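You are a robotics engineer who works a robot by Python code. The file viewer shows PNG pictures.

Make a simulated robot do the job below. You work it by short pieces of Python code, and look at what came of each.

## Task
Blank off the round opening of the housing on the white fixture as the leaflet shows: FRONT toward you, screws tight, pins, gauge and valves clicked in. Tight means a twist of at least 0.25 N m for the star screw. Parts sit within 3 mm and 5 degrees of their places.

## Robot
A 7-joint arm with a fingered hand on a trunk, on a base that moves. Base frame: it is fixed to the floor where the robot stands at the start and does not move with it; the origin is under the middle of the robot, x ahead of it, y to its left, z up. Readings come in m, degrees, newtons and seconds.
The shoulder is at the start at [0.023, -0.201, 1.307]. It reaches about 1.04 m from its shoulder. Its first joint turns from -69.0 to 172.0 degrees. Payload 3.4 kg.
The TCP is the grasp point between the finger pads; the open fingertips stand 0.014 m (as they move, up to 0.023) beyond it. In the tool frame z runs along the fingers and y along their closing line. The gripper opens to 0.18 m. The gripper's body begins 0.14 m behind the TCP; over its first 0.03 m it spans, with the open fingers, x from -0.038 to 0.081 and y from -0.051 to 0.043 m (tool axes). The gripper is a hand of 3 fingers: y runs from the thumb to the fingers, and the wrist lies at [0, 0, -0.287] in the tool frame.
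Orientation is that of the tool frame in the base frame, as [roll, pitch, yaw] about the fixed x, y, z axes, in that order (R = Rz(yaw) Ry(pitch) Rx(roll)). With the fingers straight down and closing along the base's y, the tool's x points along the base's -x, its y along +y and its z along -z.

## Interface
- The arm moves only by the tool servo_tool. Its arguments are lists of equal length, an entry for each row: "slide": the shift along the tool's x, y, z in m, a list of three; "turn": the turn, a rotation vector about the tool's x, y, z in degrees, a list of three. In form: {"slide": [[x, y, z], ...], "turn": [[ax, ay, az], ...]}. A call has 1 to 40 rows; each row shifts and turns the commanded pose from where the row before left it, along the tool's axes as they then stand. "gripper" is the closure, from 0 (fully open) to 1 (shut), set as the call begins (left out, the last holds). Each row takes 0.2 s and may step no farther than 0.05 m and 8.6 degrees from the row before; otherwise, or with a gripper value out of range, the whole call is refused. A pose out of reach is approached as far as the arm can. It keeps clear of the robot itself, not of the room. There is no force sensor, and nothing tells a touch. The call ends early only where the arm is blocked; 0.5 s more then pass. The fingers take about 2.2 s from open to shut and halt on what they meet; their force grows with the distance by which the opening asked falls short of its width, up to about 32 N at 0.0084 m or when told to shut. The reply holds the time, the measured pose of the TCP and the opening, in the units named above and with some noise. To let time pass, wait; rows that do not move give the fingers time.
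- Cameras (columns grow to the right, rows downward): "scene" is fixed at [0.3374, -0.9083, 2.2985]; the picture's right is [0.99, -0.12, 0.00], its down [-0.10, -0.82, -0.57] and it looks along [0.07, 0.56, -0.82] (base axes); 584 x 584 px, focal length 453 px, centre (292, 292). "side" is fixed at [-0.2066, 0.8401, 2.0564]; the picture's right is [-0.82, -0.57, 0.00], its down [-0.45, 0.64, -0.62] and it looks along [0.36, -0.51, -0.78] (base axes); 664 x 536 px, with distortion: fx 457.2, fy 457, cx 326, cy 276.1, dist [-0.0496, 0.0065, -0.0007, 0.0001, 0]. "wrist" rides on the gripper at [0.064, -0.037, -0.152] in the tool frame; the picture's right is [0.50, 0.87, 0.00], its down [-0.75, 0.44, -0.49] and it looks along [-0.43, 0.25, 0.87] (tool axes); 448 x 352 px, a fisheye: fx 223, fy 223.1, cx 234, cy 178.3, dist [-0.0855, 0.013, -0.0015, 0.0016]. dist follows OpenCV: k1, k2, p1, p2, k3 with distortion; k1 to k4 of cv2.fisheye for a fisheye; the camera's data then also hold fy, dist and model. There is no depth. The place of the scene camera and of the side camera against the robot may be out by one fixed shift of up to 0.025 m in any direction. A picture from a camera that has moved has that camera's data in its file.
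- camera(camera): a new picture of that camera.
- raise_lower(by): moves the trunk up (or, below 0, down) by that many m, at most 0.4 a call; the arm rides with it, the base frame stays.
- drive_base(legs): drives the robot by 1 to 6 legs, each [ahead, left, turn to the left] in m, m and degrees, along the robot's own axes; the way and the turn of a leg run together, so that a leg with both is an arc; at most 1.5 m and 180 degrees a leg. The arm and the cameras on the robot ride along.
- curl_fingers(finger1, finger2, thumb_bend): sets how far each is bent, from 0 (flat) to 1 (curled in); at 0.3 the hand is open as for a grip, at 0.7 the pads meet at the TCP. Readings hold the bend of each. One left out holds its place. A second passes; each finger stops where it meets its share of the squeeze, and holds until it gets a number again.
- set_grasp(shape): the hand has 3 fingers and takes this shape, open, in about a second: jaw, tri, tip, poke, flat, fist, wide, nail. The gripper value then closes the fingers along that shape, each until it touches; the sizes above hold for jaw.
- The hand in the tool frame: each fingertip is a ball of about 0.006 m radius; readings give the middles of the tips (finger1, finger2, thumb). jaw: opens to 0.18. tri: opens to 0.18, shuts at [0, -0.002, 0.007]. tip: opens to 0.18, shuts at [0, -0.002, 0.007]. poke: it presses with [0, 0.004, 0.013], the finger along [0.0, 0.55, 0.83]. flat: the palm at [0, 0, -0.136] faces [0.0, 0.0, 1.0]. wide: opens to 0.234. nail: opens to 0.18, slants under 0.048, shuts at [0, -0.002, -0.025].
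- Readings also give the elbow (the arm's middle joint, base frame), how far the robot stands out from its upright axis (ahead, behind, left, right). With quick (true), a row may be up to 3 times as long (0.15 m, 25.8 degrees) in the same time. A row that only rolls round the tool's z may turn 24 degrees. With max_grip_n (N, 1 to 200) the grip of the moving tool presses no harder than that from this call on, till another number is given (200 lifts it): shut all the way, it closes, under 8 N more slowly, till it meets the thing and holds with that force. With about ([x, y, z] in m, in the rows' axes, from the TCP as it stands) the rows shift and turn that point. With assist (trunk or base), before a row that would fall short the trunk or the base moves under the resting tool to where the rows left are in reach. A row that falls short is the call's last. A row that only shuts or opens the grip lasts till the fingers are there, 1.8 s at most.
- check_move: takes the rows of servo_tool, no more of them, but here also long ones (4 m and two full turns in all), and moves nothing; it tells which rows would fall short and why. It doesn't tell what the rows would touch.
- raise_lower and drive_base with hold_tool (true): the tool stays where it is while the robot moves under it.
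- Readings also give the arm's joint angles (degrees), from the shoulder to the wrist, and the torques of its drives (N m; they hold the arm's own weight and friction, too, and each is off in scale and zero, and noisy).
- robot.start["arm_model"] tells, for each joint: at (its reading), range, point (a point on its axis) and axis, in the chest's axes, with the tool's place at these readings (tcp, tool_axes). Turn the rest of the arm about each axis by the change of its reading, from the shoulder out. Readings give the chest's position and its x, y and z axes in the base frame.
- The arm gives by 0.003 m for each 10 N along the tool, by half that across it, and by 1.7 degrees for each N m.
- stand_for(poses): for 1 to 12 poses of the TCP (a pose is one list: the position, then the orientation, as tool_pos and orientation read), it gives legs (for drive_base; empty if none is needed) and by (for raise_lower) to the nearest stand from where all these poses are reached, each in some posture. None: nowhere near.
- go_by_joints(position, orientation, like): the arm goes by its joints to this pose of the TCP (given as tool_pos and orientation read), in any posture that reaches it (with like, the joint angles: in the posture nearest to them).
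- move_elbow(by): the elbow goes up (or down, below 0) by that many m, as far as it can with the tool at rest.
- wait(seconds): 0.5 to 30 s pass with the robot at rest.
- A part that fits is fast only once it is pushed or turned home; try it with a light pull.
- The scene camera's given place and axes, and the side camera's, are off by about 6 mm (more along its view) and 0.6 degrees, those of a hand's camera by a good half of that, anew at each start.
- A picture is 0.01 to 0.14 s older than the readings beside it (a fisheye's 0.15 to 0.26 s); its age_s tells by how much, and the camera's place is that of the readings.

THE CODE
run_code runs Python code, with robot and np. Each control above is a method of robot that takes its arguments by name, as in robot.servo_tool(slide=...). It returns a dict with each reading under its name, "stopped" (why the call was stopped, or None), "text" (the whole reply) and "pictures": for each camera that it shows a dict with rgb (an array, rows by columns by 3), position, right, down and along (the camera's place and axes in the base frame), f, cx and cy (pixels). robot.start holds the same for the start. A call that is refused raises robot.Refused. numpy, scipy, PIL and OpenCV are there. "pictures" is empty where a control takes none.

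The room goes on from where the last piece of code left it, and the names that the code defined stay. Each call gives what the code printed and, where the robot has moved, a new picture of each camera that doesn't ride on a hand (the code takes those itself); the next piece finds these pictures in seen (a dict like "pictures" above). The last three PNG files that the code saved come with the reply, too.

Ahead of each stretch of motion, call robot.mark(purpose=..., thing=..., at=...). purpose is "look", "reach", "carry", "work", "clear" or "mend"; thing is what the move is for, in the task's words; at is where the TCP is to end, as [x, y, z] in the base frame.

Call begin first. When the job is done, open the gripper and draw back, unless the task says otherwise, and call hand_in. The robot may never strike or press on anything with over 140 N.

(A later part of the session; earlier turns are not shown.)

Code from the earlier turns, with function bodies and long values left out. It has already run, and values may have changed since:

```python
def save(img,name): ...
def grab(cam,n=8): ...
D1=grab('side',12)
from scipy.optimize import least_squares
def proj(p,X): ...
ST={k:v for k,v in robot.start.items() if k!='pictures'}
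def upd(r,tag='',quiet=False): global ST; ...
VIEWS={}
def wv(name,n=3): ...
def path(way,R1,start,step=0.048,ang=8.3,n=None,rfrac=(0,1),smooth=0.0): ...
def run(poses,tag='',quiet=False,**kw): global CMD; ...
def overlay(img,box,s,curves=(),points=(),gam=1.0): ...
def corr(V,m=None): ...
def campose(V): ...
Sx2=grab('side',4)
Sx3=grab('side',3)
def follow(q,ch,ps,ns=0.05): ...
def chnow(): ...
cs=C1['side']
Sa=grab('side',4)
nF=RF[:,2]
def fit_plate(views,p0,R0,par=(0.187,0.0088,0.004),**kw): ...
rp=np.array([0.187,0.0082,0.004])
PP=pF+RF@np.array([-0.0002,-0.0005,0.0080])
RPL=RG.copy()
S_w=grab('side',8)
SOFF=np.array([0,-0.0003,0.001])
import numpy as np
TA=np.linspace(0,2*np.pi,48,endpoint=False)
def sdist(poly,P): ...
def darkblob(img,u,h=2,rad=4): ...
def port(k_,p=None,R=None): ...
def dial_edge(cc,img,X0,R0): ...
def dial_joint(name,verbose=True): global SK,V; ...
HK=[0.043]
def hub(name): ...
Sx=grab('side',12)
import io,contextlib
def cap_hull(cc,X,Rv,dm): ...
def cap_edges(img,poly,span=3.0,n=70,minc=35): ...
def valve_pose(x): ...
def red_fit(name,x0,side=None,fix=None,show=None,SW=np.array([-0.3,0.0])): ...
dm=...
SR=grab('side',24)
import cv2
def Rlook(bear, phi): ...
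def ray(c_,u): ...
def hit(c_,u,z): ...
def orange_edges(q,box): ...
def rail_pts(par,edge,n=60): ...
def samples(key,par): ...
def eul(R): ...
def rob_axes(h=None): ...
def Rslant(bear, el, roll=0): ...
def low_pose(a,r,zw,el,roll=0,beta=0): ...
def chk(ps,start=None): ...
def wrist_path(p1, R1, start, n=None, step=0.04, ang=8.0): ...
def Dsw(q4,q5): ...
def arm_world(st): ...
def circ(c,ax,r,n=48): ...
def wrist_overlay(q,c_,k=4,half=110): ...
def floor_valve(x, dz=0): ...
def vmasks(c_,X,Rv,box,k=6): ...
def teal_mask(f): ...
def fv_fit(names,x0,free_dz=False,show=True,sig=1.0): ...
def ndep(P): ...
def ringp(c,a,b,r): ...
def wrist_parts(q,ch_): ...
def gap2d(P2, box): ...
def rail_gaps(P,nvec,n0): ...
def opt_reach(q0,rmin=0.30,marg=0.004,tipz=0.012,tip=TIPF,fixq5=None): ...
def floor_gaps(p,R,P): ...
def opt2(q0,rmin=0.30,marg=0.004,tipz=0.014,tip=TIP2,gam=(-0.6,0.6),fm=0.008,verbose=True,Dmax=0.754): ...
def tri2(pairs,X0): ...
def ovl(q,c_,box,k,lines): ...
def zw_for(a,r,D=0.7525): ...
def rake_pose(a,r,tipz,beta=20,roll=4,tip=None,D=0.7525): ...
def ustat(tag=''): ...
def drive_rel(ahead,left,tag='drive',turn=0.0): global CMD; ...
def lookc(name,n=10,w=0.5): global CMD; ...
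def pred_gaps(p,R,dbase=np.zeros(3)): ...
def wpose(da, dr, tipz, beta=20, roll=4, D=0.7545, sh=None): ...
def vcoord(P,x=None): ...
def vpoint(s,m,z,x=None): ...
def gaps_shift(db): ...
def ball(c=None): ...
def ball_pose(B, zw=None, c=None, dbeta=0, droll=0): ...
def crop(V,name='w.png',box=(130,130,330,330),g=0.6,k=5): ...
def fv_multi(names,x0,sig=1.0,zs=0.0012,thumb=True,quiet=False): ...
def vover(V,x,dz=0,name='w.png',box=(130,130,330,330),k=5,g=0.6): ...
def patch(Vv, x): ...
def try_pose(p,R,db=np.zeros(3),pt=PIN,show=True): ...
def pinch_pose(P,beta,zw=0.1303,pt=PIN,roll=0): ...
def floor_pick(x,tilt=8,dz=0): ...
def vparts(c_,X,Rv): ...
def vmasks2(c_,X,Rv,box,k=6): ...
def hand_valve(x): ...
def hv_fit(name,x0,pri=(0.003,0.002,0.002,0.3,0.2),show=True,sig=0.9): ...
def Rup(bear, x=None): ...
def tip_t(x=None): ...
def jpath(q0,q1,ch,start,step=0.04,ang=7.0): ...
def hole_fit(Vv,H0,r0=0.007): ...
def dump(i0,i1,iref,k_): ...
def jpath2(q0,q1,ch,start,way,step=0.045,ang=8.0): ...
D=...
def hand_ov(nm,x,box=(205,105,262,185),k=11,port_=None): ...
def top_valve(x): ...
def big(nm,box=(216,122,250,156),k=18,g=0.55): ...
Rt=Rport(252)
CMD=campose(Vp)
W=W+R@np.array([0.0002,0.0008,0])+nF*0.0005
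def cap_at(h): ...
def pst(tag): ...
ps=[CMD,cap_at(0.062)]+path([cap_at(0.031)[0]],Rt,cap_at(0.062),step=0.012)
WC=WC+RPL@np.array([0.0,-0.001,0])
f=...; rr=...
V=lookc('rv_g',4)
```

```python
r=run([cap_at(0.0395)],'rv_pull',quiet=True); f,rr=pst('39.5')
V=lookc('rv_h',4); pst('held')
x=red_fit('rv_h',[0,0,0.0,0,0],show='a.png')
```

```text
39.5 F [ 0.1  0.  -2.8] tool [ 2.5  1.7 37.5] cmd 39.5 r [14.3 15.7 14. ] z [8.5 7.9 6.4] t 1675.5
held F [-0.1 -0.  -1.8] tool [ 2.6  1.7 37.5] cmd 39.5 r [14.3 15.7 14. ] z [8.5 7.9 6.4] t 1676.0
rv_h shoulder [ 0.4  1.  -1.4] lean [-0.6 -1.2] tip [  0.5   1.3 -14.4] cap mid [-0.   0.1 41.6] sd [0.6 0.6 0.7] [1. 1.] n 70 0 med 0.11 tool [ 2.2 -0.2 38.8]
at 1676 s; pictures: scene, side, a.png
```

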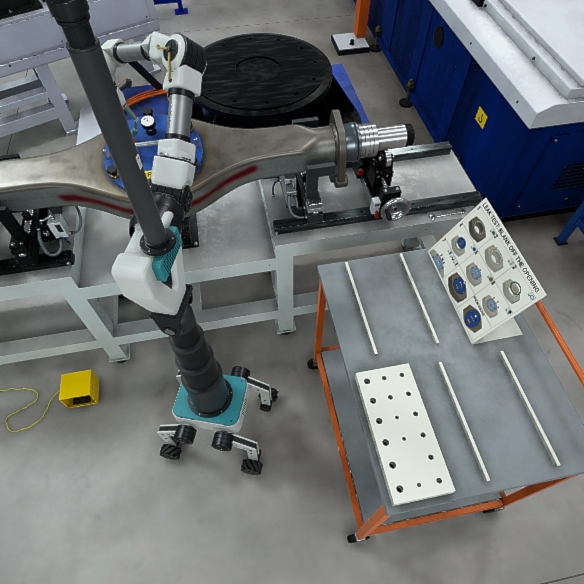

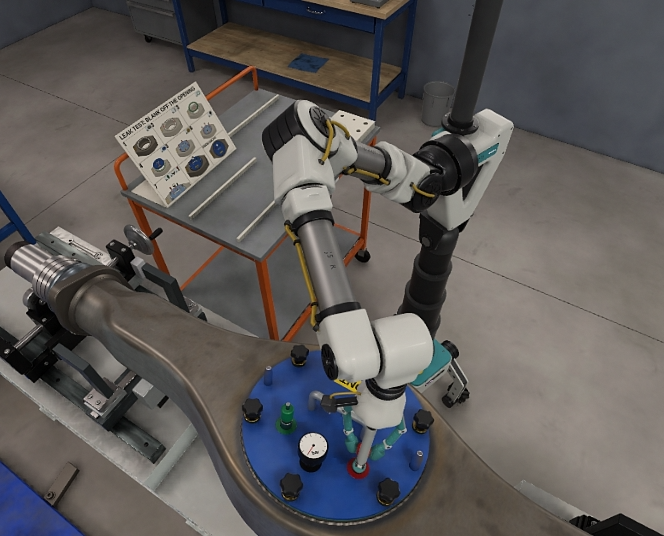

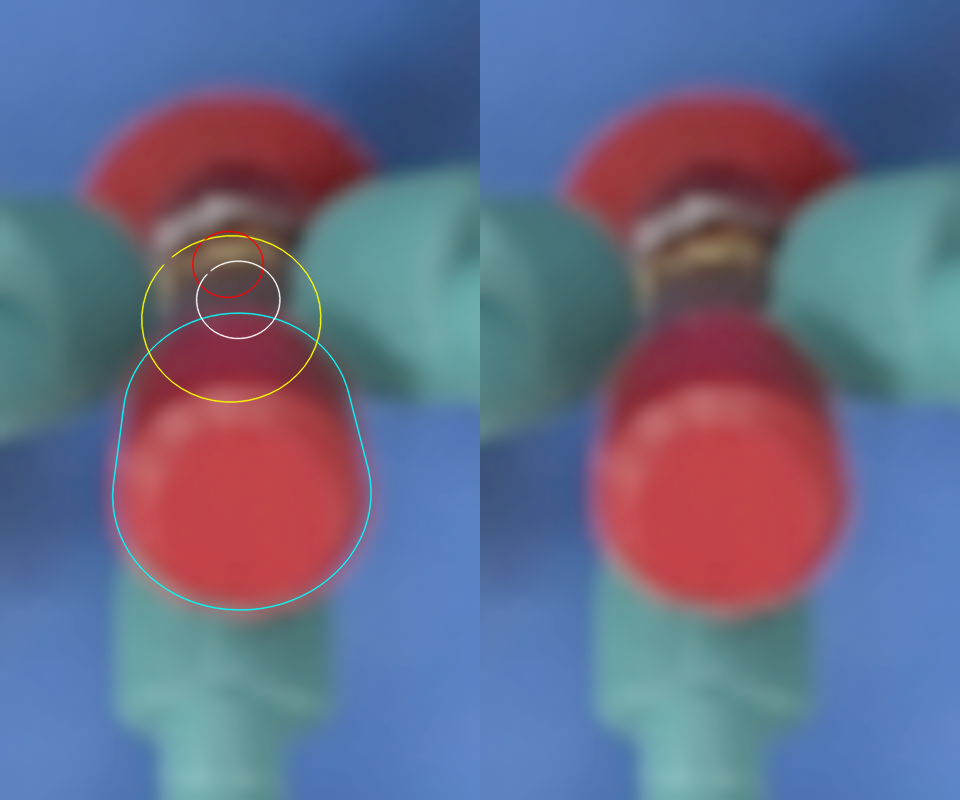

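```python
for h in (0.041,0.0425,0.044):
    r=run([cap_at(h)],'rv_pull',quiet=True); f,rr=pst(str(h))
    if f[2]<-4.3: break
V=lookc('rv_i',4); pst('held')
x=red_fit('rv_i',[0,0,0.0,0,0],show='a.png')
```

```text
0.041 F [-0.   0.9 -4.6] tool [ 2.7  1.2 37.8] cmd 41.0 r [14.3 15.2 14. ] z [8.5 7.7 6.4] t 1676.5
held F [ 0.1  0.2 -5.2] tool [ 2.6  1.3 37.9] cmd 41.0 r [15.5 15.2 14. ] z [6.8 7.7 6.4] t 1677.0
rv_i shoulder [ 0.8  1.  -2. ] lean [-0.9 -1. ] tip [  1.    1.2 -15. ] cap mid [ 0.1  0.2 41. ] sd [0.6 0.6 0.6] [0.9 1. ] n 70 0 med 0.1 tool [ 2.3 -0.7 39.1]
at 1677 s; pictures: scene, side, a.png
```

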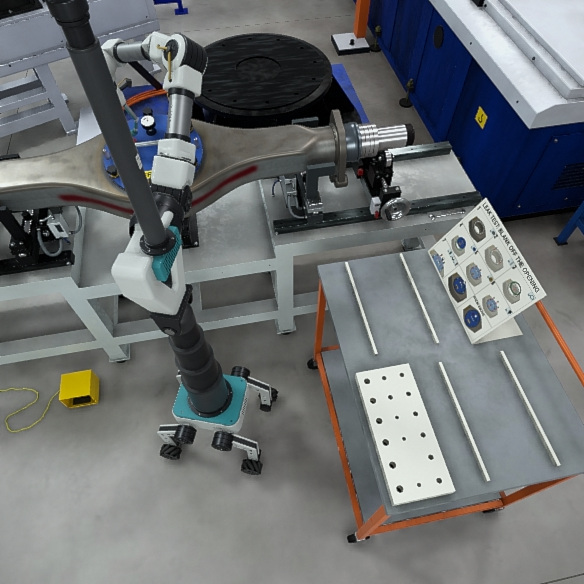

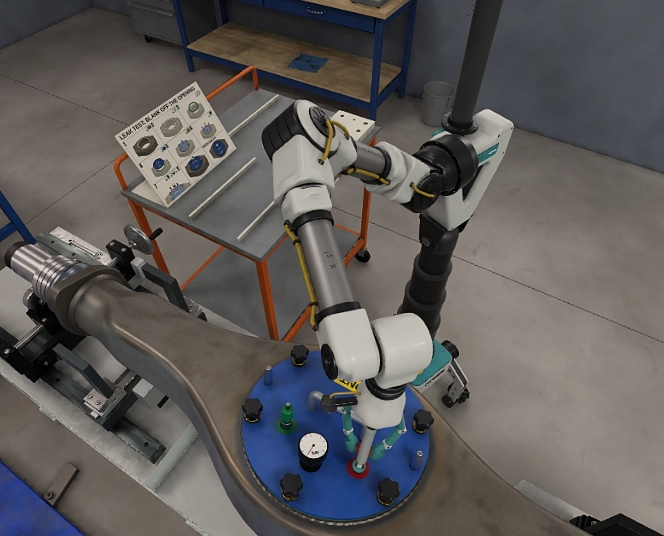

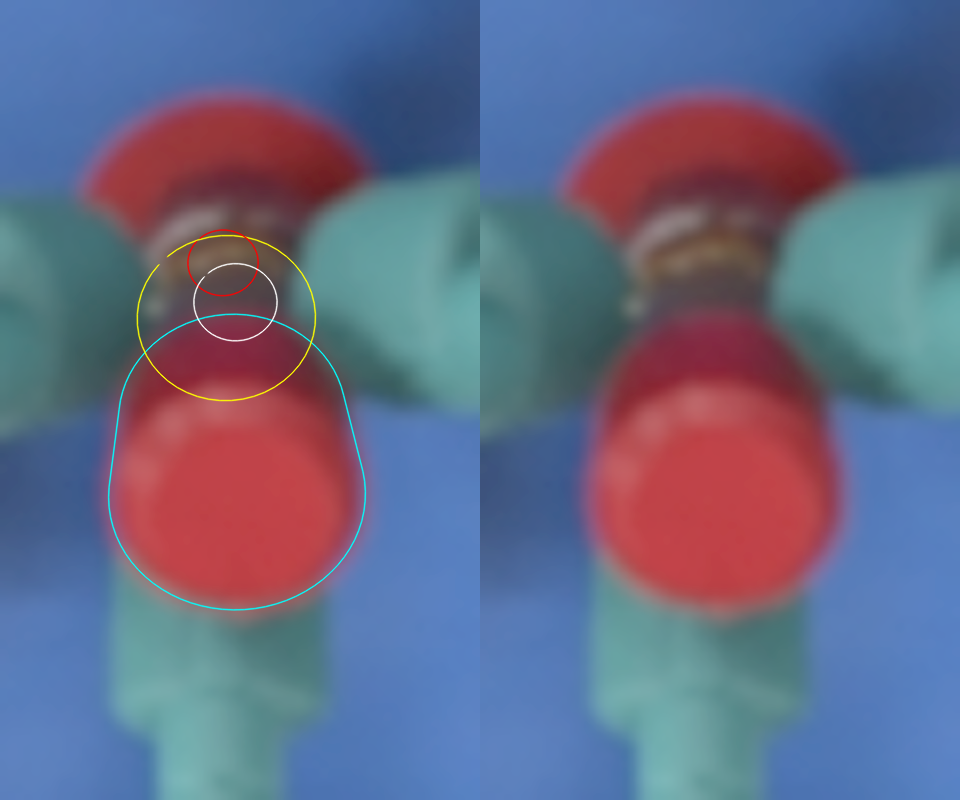

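```python
top=cap_at(0.125)[0]
robot.mark(purpose='clear',thing='red valve',at=list(map(float,top)))
ps=[cap_at(0.037),cap_at(0.035),cap_at(0.035),cap_at(0.036)]
ps+=path([top],Rt,ps[-1],step=0.025)
r=run(ps,'rv_off',quiet=True,gripper=0.79,max_grip_n=200)
V=lookc('fin1',6); pst('off')
S=grab('side',16)
x=red_fit('fin1',[0,0,0.0,0,0],side=S,show='a.png')
print('HK before',HK); xk=dial_joint('fin1k')
save(overlay(V['rgb'],(0,0,448,352),2,[],gam=0.8),'b.png')
save(overlay(S['rgb'],(230,335,445,535),5,[],gam=0.8),'c.png')
```

```text
off F [ 0.3 -0.2  0.4] tool [  0.4   2.1 124.5] cmd 125.0 r [25.8 25.1 25.3] z [7.3 7.6 7.3] t 1679.8
fin1 shoulder [-2.9  1.2  2.4] lean [ 4.8 -2.9] tip [ -4.    1.9 -10.5] cap mid [ 0.7 -0.9 45.2] sd [1.3 0.6 0.6] [1.4 0.8] n 43 22 med 0.1 tool [  1.   -0.8 125.2]
HK before [np.float64(0.04008848068975332)]
dial rel. port [-0.19 -0.33 42.84 24.33 24.19] n 38 71 med 0.88 0.66 | tool [-37.9  79.4 125.2]
at 1680 s; pictures: scene, side, a.png, b.png, c.png
```

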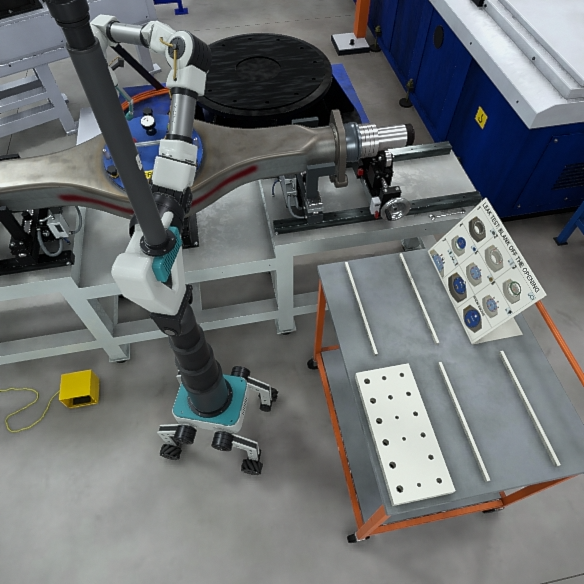

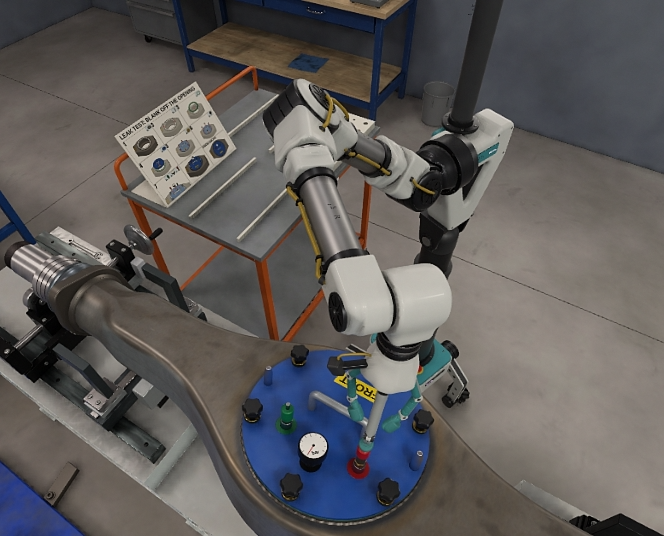

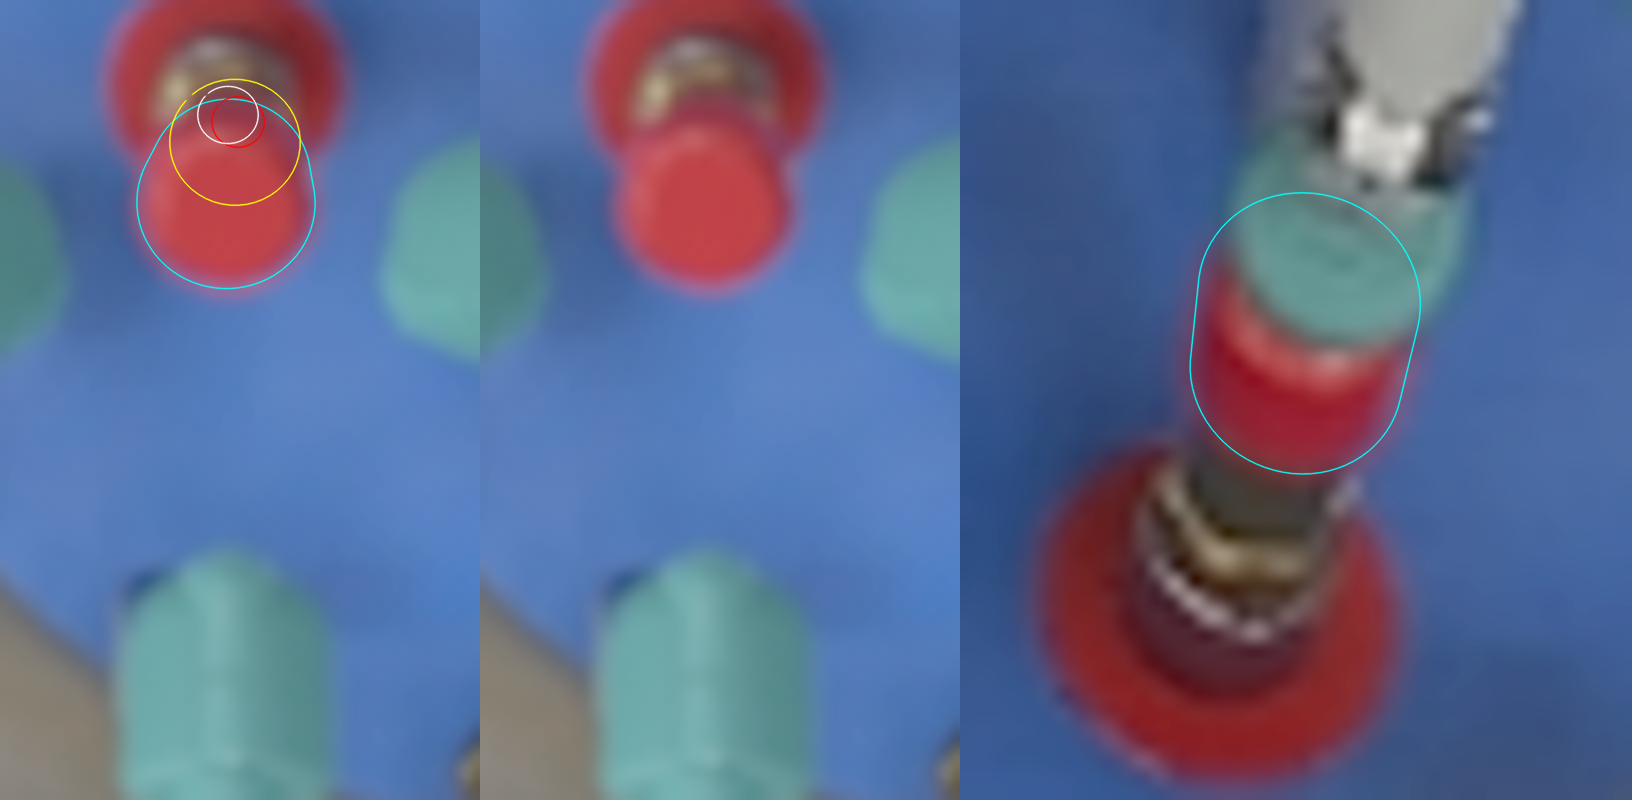

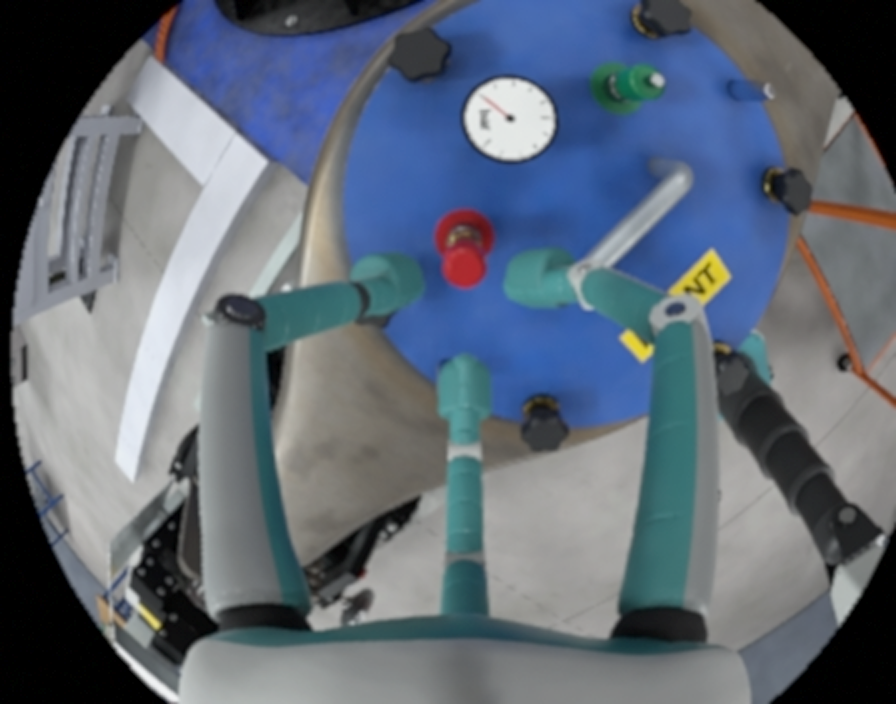

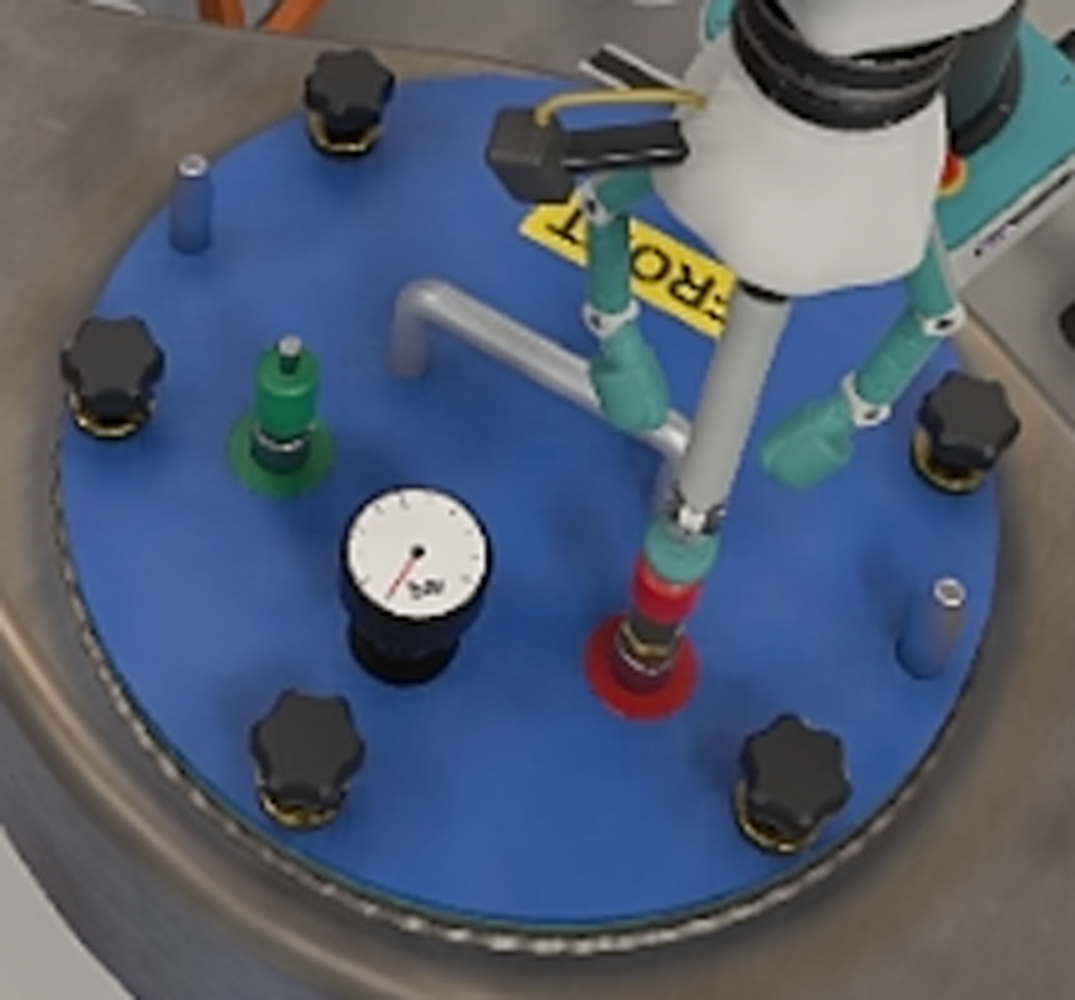

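```python
cands=[]
for k,v in list(globals().items()):
    if isinstance(v,dict) and 'rgb' in v and getattr(v['rgb'],'shape',None)==(536,664,3):
        t=v.get('r',{}).get('time_s') if isinstance(v.get('r'),dict) else None
        cands.append((k,t))
    elif isinstance(v,dict) and k not in('VIEWS',):
        for k2,v2 in v.items():
            if isinstance(v2,dict) and 'rgb' in v2 and getattr(v2['rgb'],'shape',None)==(536,664,3):
                cands.append((k+'/'+str(k2),v2.get('r',{}).get('time_s') if isinstance(v2.get('r'),dict) else None))
    elif isinstance(v,np.ndarray) and v.shape==(536,664,3): cands.append((k,'arr'))
print(cands)
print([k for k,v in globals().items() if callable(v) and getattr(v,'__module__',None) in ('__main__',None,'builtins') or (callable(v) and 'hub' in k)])
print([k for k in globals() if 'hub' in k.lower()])
print([(k,VIEWS[k]['st']['time_s']) for k in VIEWS if k.startswith('K')])
```

```text
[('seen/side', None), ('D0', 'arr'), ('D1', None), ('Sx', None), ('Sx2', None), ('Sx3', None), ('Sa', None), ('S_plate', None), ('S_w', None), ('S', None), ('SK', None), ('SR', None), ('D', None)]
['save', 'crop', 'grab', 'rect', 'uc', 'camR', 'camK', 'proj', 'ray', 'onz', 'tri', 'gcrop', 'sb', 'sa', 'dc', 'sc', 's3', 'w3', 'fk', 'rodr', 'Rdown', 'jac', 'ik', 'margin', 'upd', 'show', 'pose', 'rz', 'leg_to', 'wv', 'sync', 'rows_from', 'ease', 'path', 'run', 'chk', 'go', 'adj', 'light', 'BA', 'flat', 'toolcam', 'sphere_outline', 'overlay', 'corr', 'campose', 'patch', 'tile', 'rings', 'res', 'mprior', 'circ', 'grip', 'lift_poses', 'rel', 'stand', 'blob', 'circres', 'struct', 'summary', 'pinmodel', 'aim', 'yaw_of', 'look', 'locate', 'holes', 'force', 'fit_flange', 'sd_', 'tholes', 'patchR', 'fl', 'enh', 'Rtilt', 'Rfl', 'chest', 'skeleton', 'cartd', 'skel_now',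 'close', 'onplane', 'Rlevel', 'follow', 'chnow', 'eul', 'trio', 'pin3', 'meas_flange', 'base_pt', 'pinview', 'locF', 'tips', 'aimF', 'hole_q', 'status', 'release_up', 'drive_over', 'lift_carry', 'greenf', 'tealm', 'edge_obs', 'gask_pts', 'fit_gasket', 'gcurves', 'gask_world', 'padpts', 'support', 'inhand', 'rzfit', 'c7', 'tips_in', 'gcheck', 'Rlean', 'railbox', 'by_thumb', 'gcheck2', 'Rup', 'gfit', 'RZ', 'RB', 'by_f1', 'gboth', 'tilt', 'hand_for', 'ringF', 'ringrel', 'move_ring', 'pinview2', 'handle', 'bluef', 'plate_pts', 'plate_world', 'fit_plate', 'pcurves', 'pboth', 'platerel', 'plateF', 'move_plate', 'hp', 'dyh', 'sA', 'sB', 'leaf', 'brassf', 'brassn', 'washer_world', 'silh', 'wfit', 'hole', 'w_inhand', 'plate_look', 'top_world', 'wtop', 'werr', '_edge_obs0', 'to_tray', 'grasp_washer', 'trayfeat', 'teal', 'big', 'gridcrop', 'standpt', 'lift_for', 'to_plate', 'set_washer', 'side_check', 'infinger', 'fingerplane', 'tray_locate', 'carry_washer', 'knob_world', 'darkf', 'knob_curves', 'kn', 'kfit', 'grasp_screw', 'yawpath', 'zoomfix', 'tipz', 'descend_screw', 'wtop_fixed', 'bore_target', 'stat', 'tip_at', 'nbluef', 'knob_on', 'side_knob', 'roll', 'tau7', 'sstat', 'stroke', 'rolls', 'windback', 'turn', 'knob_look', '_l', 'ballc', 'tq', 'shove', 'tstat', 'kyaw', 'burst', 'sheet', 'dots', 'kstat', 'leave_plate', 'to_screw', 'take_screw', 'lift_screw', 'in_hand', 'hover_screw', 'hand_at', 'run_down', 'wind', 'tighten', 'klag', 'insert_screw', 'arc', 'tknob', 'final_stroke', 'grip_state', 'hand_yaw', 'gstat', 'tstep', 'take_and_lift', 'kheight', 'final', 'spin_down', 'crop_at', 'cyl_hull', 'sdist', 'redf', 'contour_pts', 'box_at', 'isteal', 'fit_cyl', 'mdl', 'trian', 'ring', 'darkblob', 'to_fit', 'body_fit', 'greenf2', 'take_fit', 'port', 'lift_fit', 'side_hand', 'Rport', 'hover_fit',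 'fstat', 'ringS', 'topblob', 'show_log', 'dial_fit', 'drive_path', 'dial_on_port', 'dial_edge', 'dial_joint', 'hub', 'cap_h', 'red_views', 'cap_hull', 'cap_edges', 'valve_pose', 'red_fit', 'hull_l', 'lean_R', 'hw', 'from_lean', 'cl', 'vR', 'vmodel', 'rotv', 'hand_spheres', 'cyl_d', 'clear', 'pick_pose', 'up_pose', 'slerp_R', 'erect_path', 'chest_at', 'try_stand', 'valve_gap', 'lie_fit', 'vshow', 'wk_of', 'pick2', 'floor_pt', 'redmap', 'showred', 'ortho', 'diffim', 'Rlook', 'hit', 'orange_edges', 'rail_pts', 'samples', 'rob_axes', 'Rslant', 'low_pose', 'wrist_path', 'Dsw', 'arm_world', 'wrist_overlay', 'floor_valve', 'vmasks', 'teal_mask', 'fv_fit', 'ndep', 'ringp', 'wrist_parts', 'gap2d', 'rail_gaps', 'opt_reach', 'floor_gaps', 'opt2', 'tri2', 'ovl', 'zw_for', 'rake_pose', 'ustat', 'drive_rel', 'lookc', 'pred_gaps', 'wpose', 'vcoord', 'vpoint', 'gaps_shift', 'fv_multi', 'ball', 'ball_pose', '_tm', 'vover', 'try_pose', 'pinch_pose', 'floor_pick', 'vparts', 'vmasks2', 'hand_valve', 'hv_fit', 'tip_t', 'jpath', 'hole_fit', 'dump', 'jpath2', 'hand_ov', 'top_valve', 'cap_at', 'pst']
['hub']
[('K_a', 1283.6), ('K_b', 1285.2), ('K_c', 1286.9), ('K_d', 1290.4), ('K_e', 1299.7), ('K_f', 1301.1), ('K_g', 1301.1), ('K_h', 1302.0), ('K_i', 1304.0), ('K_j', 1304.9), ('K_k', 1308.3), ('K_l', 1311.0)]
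at 1680 s; pictures: none, as the robot has not moved
```

```python
Snow=grab('side',32)
ims={'Sx':Sx,'Sx2':Sx2,'Sx3':Sx3,'Sa':Sa,'S_w':S_w,'SR':SR,'D':D,'D1':D1,'SK':SK,'now':Snow}
tiles=[]
for k,v in ims.items():
    im=v.get('f32',v['rgb'].astype(np.float32))
    t=overlay(v['rgb'],(290,420,340,480),5,[],gam=0.8); t=cv2.putText(t.copy(),k,(5,20),cv2.FONT_HERSHEY_SIMPLEX,0.7,(255,255,0),2); tiles.append(t)
    try: print(k,v.get('r',{}).get('text','')[:60].replace('\n',' '),hub(v))
    except Exception as e:
        try: print(k,hub(im))
        except Exception as e2: print(k,'err',e,e2)
save(np.vstack([np.hstack(tiles[:5]),np.hstack(tiles[5:])]),'a.png')
W0K=port('K')+SOFF
print(proj(cs,np.array([W0K+nF*0.040,W0K+nF*0.043])))
```

```text
Sx err unhashable type: 'dict' unhashable type: 'numpy.ndarray'
Sx2 err unhashable type: 'dict' unhashable type: 'numpy.ndarray'
Sx3 err unhashable type: 'dict' unhashable type: 'numpy.ndarray'
Sa err unhashable type: 'dict' unhashable type: 'numpy.ndarray'
S_w err unhashable type: 'dict' unhashable type: 'numpy.ndarray'
SR err unhashable type: 'dict' unhashable type: 'numpy.ndarray'
D err unhashable type: 'dict' unhashable type: 'numpy.ndarray'
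D1 err unhashable type: 'dict' unhashable type: 'numpy.ndarray'
SK err unhashable type: 'dict' unhashable type: 'numpy.ndarray'
now err unhashable type: 'dict' unhashable type: 'numpy.ndarray'
[[313.1896 445.9858]
 [313.3407 445.1177]]
at 1680 s; pictures: a.png
```

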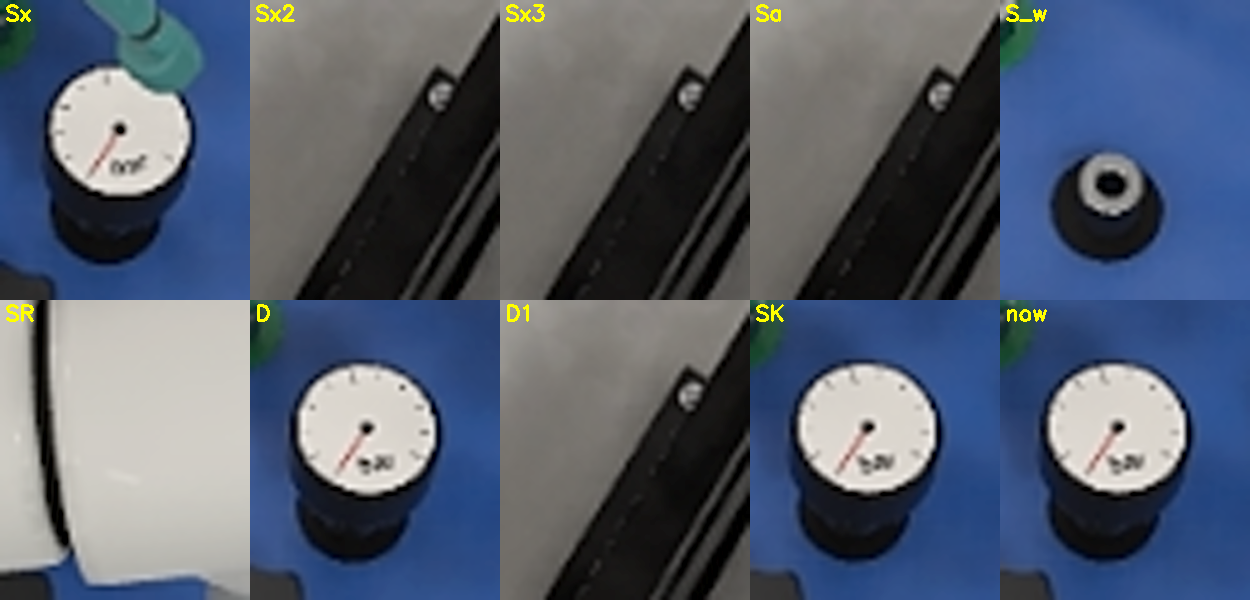

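```python
def shift(a,b,box):
    x0,y0,x1,y1=box
    A=cv2.GaussianBlur(a.mean(2),(0,0),0.8); B=cv2.GaussianBlur(b.mean(2),(0,0),0.8)
    from scipy.ndimage import map_coordinates
    yy,xx=np.mgrid[y0:y1,x0:x1]
    f=lambda s:(map_coordinates(B,[yy+s[1],xx+s[0]],order=3)*s[2]+s[3]-A[y0:y1,x0:x1]).ravel()
    s=least_squares(f,[0,0,1,0],loss='soft_l1',f_scale=4,diff_step=None,x_scale=[1,1,0.1,10]); return s.x[:2].round(2)
F_=lambda v:v.get('f32',v['rgb'].astype(np.float32)).astype(np.float64)
for k in ('Sx','D','SK','now'):
    v=ims[k]; u=darkblob(F_(v),np.array([313.5,445.5]),h=3,rad=3)
    print(k,v.get('r',{}).get('time_s'),'hub',np.round(u,2),end=' ')
    for nm,box in (('dial low',(297,446,330,462)),('dial left',(296,436,308,456)),('ring',(298,464,324,476)),('screw',(277,470,305,502)),('green',(275,400,298,436)),('screw2',(240,396,266,425)),('rim',(300,512,360,530))):
        print(nm,shift(F_(Snow),F_(v),box),end=' ')
    print()
```

```text
Sx None hub [313.53 445.49] dial low [0.48 0.55] dial left [0.5  0.55] ring [0.37 0.47] screw [-0.29 -0.33] green [0.39 0.31] screw2 [ 0.39 -0.11] rim [0. 0.] 
D None hub [312.93 445.32] dial low [-0.14  0.13] dial left [-0.13  0.11] ring [-0.06  0.15] screw [0.   0.06] green [-0.1   0.03] screw2 [-0.   -0.04] rim [-0.01  0.  ] 
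SK None hub [313.23 445.06] dial low [-0.  0.] dial left [0. 0.] ring [-0. -0.] screw [0. 0.] green [-0.  0.] screw2 [-0. -0.] rim [-0.  0.] 
now None hub [313.24 445.06] dial low [0. 0.] dial left [0. 0.] ring [0. 0.] screw [0. 0.] green [0. 0.] screw2 [0. 0.] rim [0. 0.]
at 1680 s; pictures: none, as the robot has not moved
```

```python
def dial_w(name):
    Vv=VIEWS[name]; cc=corr(Vv)
    with contextlib.redirect_stdout(io.StringIO()): pp_,Rp_,_=fit_plate([(cc,Vv['f32'])],PP,RPL,par=rp,spans=(8,5,3),prior=(0.004,0.1))
    Wk=port('K',pp_,Rp_); x=np.array([-0.0005,-0.0005,0.041]); C_=np.c_[np.cos(TA),np.sin(TA),0*TA]@RPL.T
    for it in range(3):
        P1=dial_edge(cc,Vv['f32'],Wk+RPL@x,RPL)
        s=least_squares(lambda x:sdist(proj(cc,Wk+RPL@x+0.02439*C_),P1)/0.3,x,loss='soft_l1',x_scale=0.001); x=s.x
    return (x*1e3).round(1),len(P1),round(float(np.median(np.abs(s.fun))*0.3),2),((campose(Vv)[0]-Wk)@RPL*1e3).round(0)
for k in ('K_e','K_f','K_h','K_i','K_j','K_k','K_l','R_e','R_j','R_m','R_r','R_s','R_t','R_e2','R_g2','rv_a','rv_b','rv_c','rv_f','rv_g','rv_i','fin1'):
    try: print(k,VIEWS[k]['st']['time_s'],dial_w(k),hub(k))
    except Exception as e: print(k,'err',e)
```

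```text
K_e 1299.7 (array([ 7.3, 11.4, 27.8]), 58, 1.45, array([ 1., -0., 69.])) (np.float64(21.9), array([-4.11,  0.02]))
K_f 1301.1 (array([-1.3, -0.9, 46.9]), 33, 0.13, array([-2.,  1., 45.])) (np.float64(44.3), array([-1.02, -0.03]))
K_h 1302.0 (array([-2.3, -1.5, 43.4]), 30, 0.09, array([-1.,  0., 45.])) (np.float64(38.1), array([-1.54, -0.03]))
K_i 1304.0 (array([-1. , -1. , 41.5]), 13, 0.07, array([-2.,  1., 53.])) (np.float64(39.0), array([-0.6 , -0.03]))
K_j 1304.9 (array([-1.4, -1.1, 41.7]), 18, 0.06, array([-3.,  1., 55.])) (np.float64(38.2), array([-0.99, -0.06]))
K_k 1308.3 (array([-1. , -0.7, 41.5]), 53, 0.08, array([-1., -0., 16.])) (np.float64(39.5), array([-0.99, -0.02]))
K_l 1311.0 (array([-1. , -1. , 41.3]), 51, 0.11, array([-0., -0., 16.])) (np.float64(38.9), array([-0.6, -0. ]))
R_e 1339.2 (array([-0.3,  0.4, 42.1]), 34, 0.05, array([-37.,  79.,  78.])) (np.float64(39.4), array([-0.1 , -0.38]))
R_j 1345.8 (array([-0.3,  0.9, 41.8]), 37, 0.05, array([-39.,  80.,  76.])) (np.float64(35.4), array([-0.2, -0.5]))
R_m 1351.3 (array([-0.2,  0.2, 42.6]), 37, 0.06, array([-37.,  81.,  84.])) (np.float64(40.1), array([-0.04, -0.11]))
R_r 1373.9 (array([-0.4, -0.7, 41.5]), 44, 0.08, array([-40.,  80.,  39.])) (np.float64(44.9), array([-0.05, -0.12]))
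R_s 1379.0 (array([-0.2,  0. , 41. ]), 37, 0.07, array([-40.,  82.,  40.])) (np.float64(39.9), array([-0.05, -0.12]))
R_t 1381.2 (array([-0.2,  0.4, 40.8]), 40, 0.09, array([-39.,  82.,  39.])) (np.float64(37.9), array([-0.18, -0.46]))
R_e2 1641.2 (array([-0.1, -0.1, 41.3]), 31, 0.05, array([-40.,  79.,  80.])) (np.float64(40.2), array([-0.02, -0.06]))
R_g2 1644.7 (array([-0.3, -0.2, 41.7]), 37, 0.07, array([-37.,  80.,  60.])) (np.float64(42.8), array([-0.05, -0.17]))
rv_a 1647.7 (array([-0.4, -0.1, 41.6]), 32, 0.06, array([-37.,  81.,  53.])) (np.float64(41.6), array([-0.09, -0.3 ]))
rv_b 1650.2 (array([-0.4,  0.4, 42.2]), 40, 0.06, array([-39.,  81.,  82.])) (np.float64(39.5), array([-0.18, -0.44]))
rv_c 1652.1 (array([-0.3,  0.4, 41.6]), 33, 0.06, array([-36.,  80.,  75.])) (np.float64(39.4), array([-0.12, -0.46]))
rv_f 1667.8 (array([ 0. , -0.3, 40.9]), 49, 0.07, array([-37.,  81.,  32.])) (np.float64(41.6), array([0.05, 0.18]))
rv_g 1671.2 (array([-0.2,  0. , 41.1]), 40, 0.07, array([-37.,  80.,  37.])) (np.float64(40.1), array([-0.06, -0.23]))
rv_i 1677.0 (array([-0.3,  0.2, 41. ]), 39, 0.08, array([-37.,  79.,  39.])) (np.float64(39.9), array([-0.14, -0.55]))
fin1 1679.8 (array([-0.4,  0.4, 43. ]), 33, 0.09, array([-38.,  79., 125.])) (np.float64(39.8), array([-0.07, -0.21]))
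at 1680 s; pictures: none, as the robot has not moved
```

```python
print(ST['joint angles'],ST['tool_pos'],ST['elbow'])
for tgt in ([-0.12,0.40,1.37],[-0.16,0.38,1.36],[-0.20,0.36,1.35],[-0.12,0.45,1.40]):
    ps=path([CMD[0]+nF*0.03,np.array(tgt)],Rt,CMD,smooth=0.03)
    q,m,e,Q=follow(np.array(ST['joint angles']),chnow(),ps)
    print(tgt,len(ps),np.round(q),round(m,1),e)
```

```text
[11.1, 135.3, -28.4, 88.7, -55.0, 73.1, 38.4] [-0.1066, 0.5898, 1.3259] [0.2035, 0.3377, 1.6521]
[-0.12, 0.4, 1.37] 6 [ 21. 135. -11. 110. -58.  86.  65.] 11.1 5.539394853856535e-06
[-0.16, 0.38, 1.36] 7 [ 12. 134.  -2. 110. -58.  84.  71.] 11.7 5.246557235663168e-06
[-0.2, 0.36, 1.35] 7 [  3. 135.   5. 108. -57.  82.  75.] 11.2 7.372959060637139e-06
[-0.12, 0.45, 1.4] 5 [ 19. 136. -13. 101. -57.  88.  56.] 10.2 5.381833437501295e-06
at 1680 s; pictures: none, as the robot has not moved
```

```python
tgt=np.array([-0.14,0.39,1.37])
ps=path([CMD[0]+nF*0.03,tgt],Rt,CMD,smooth=0.03,step=0.04)
print(chk(ps))
robot.mark(purpose='clear',thing='red valve',at=list(map(float,tgt)))
r=run(ps,'back',quiet=True,gripper=0.0,max_grip_n=200)
upd(robot.wait(seconds=1.0),'wait',True)
print(ST['text'])
Sf=grab('side',24); Scf=grab('scene',16); V=wv('fin2',6)
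save(overlay(Sf['rgb'],(230,335,445,535),5,[],gam=0.8),'a.png')
save(overlay(V['rgb'],(0,0,448,352),2,[],gam=0.8),'b.png')
save(overlay(Scf['rgb'],(80,100,230,220),6,[],gam=0.8),'c.png')
```

```text
every row is in reach
time_s: 1682.9
tool_pos: [-0.1411, 0.3917, 1.3687]
orientation: [-167.6, -2.5, 15.8]
grip_width: 0.1794
shape: jaw
bend: [0.3, 0.3, 0.28]
fingertips: [[0.0833, 0.0491, 0.0063], [-0.085, 0.0482, 0.0068], [-0.0003, -0.0967, 0.0073]]
joint angles: [15.8, 133.6, -4.0, 110.0, -58.5, 86.9, 69.3]
joint torques: [4.54, 11.77, 4.83, -5.0, 0.29, 0.08, 0.21]
elbow: [0.2191, 0.3287, 1.6485]
trunk travel left (down, up): [-0.493, 0.049]
robot x, y, heading: [0.0651, -0.1218, 163.1]
stands out: [0.406, 0.29, 0.271, 0.569]
chest position: [0.0623, -0.1187, 1.3867]
chest axes: [[-0.9576, 0.2881, -0.0024], [-0.2881, -0.9576, 0.0053], [-0.0008, 0.0058, 1.0]]
at 1683 s; pictures: scene, side, a.png, b.png, c.png
```

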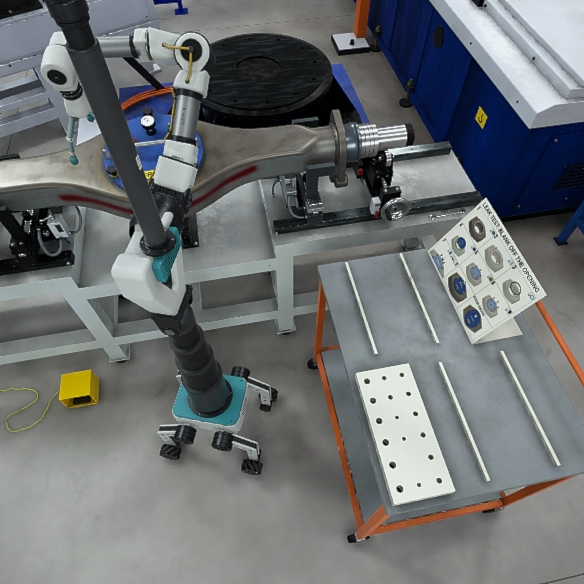

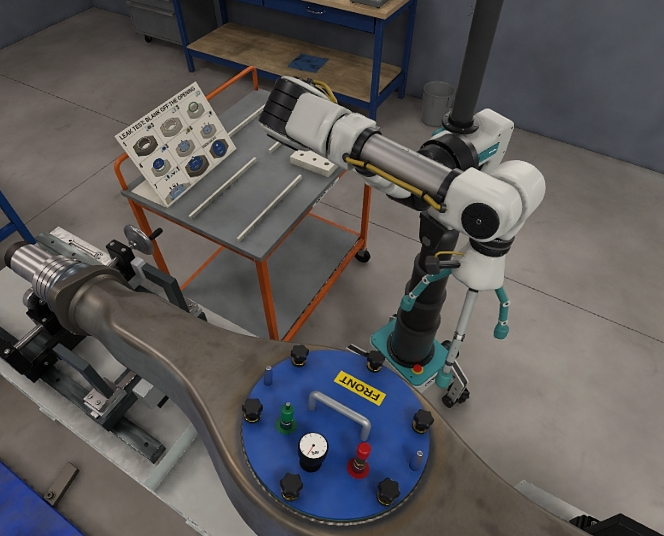

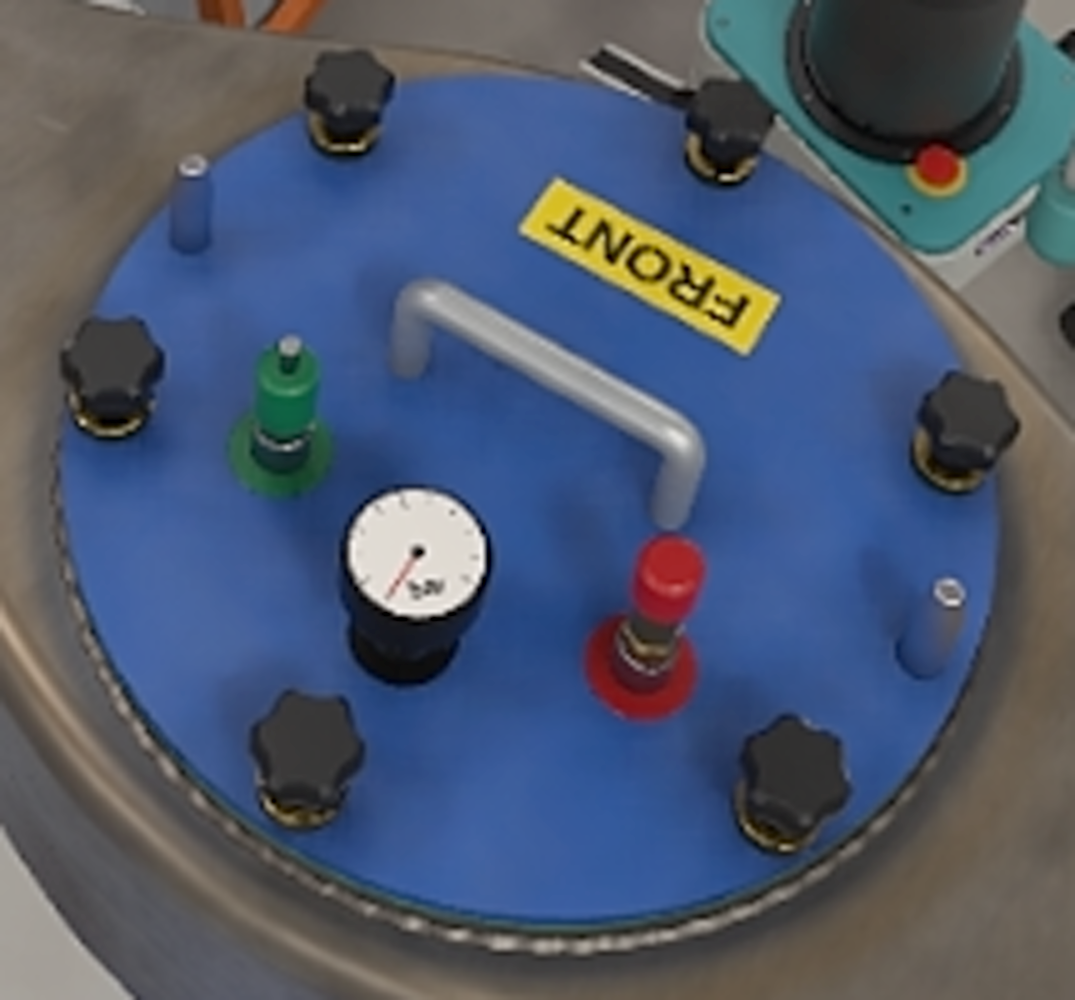

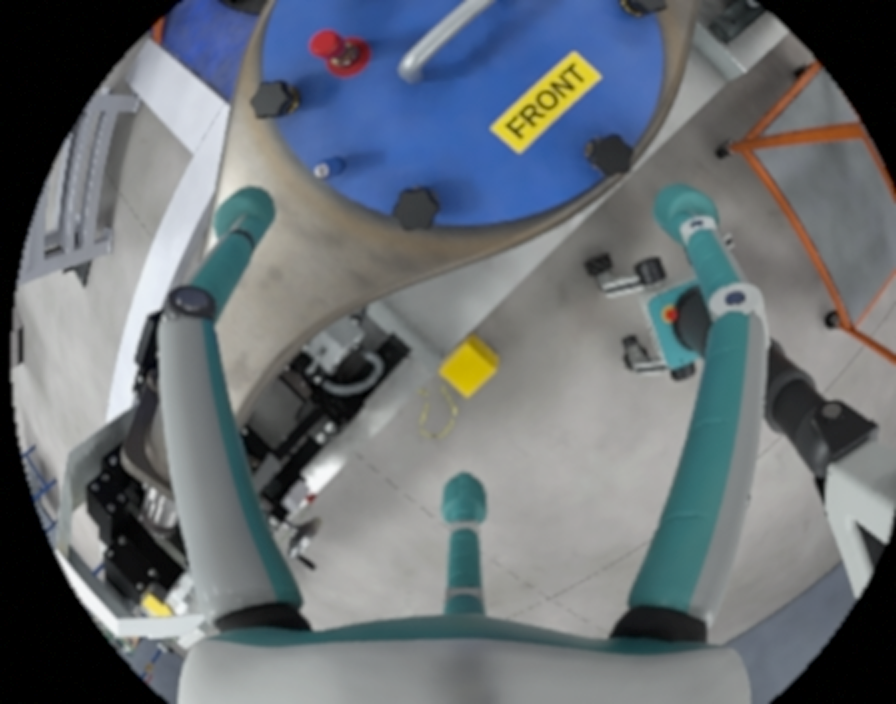

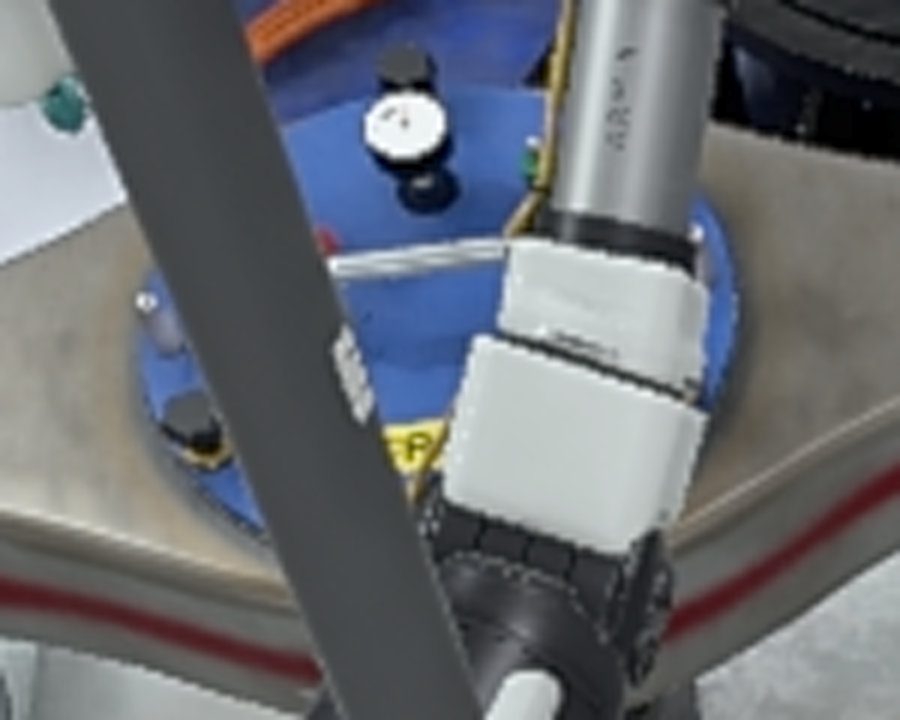

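```python
try: x=red_fit('fin2',[0,0,0.0,0,0],side=Sf)
except Exception as e: print('err',e)
# side-only: cap position with the shoulder fixed in the port
x=np.zeros(5); SW=np.array([-0.3,0.0])
hs=lambda x:cap_hull(cs,W0R+RPL@x[:3],RPL@valve_pose(x)[1],dm)+SW
W0R=port('R')+SOFF
for it in range(4):
    P2=cap_edges(Sf['f32'],hs(x),span=2,n=40)
    s=least_squares(lambda y:sdist(hs(np.r_[0,0,y[0],y[1],0]),P2)/0.4,[x[2],x[3]],loss='soft_l1',x_scale=[0.001,0.02]); x=np.r_[0,0,s.x[0],s.x[1],0]
print('side only: shoulder mm',round(x[2]*1e3,1),'lean x',round(np.degrees(x[3]),1),len(P2))
s0=robot.start['pictures']
a=np.hstack([s0['scene']['rgb'],Scf['rgb']]); save(cv2.resize(a,None,fx=1.5,fy=1.5,interpolation=cv2.INTER_CUBIC),'a.png')
b=np.hstack([s0['side']['rgb'],Sf['rgb']]); save(cv2.resize(b,None,fx=1.4,fy=1.4,interpolation=cv2.INTER_CUBIC),'b.png')
```

```text
fin2 shoulder [ 2.  -1.2 -0.4] lean [-3.6  0.9] tip [  2.8  -1.4 -13.4] cap mid [-0.7 -0.5 42.5] sd [1.  0.8 0.3] [1.3 1. ] n 58 40 med 0.12 tool [-182.6   49.1  210. ]
side only: shoulder mm 9.5 lean x 6.3 40
at 1683 s; pictures: a.png, b.png
```

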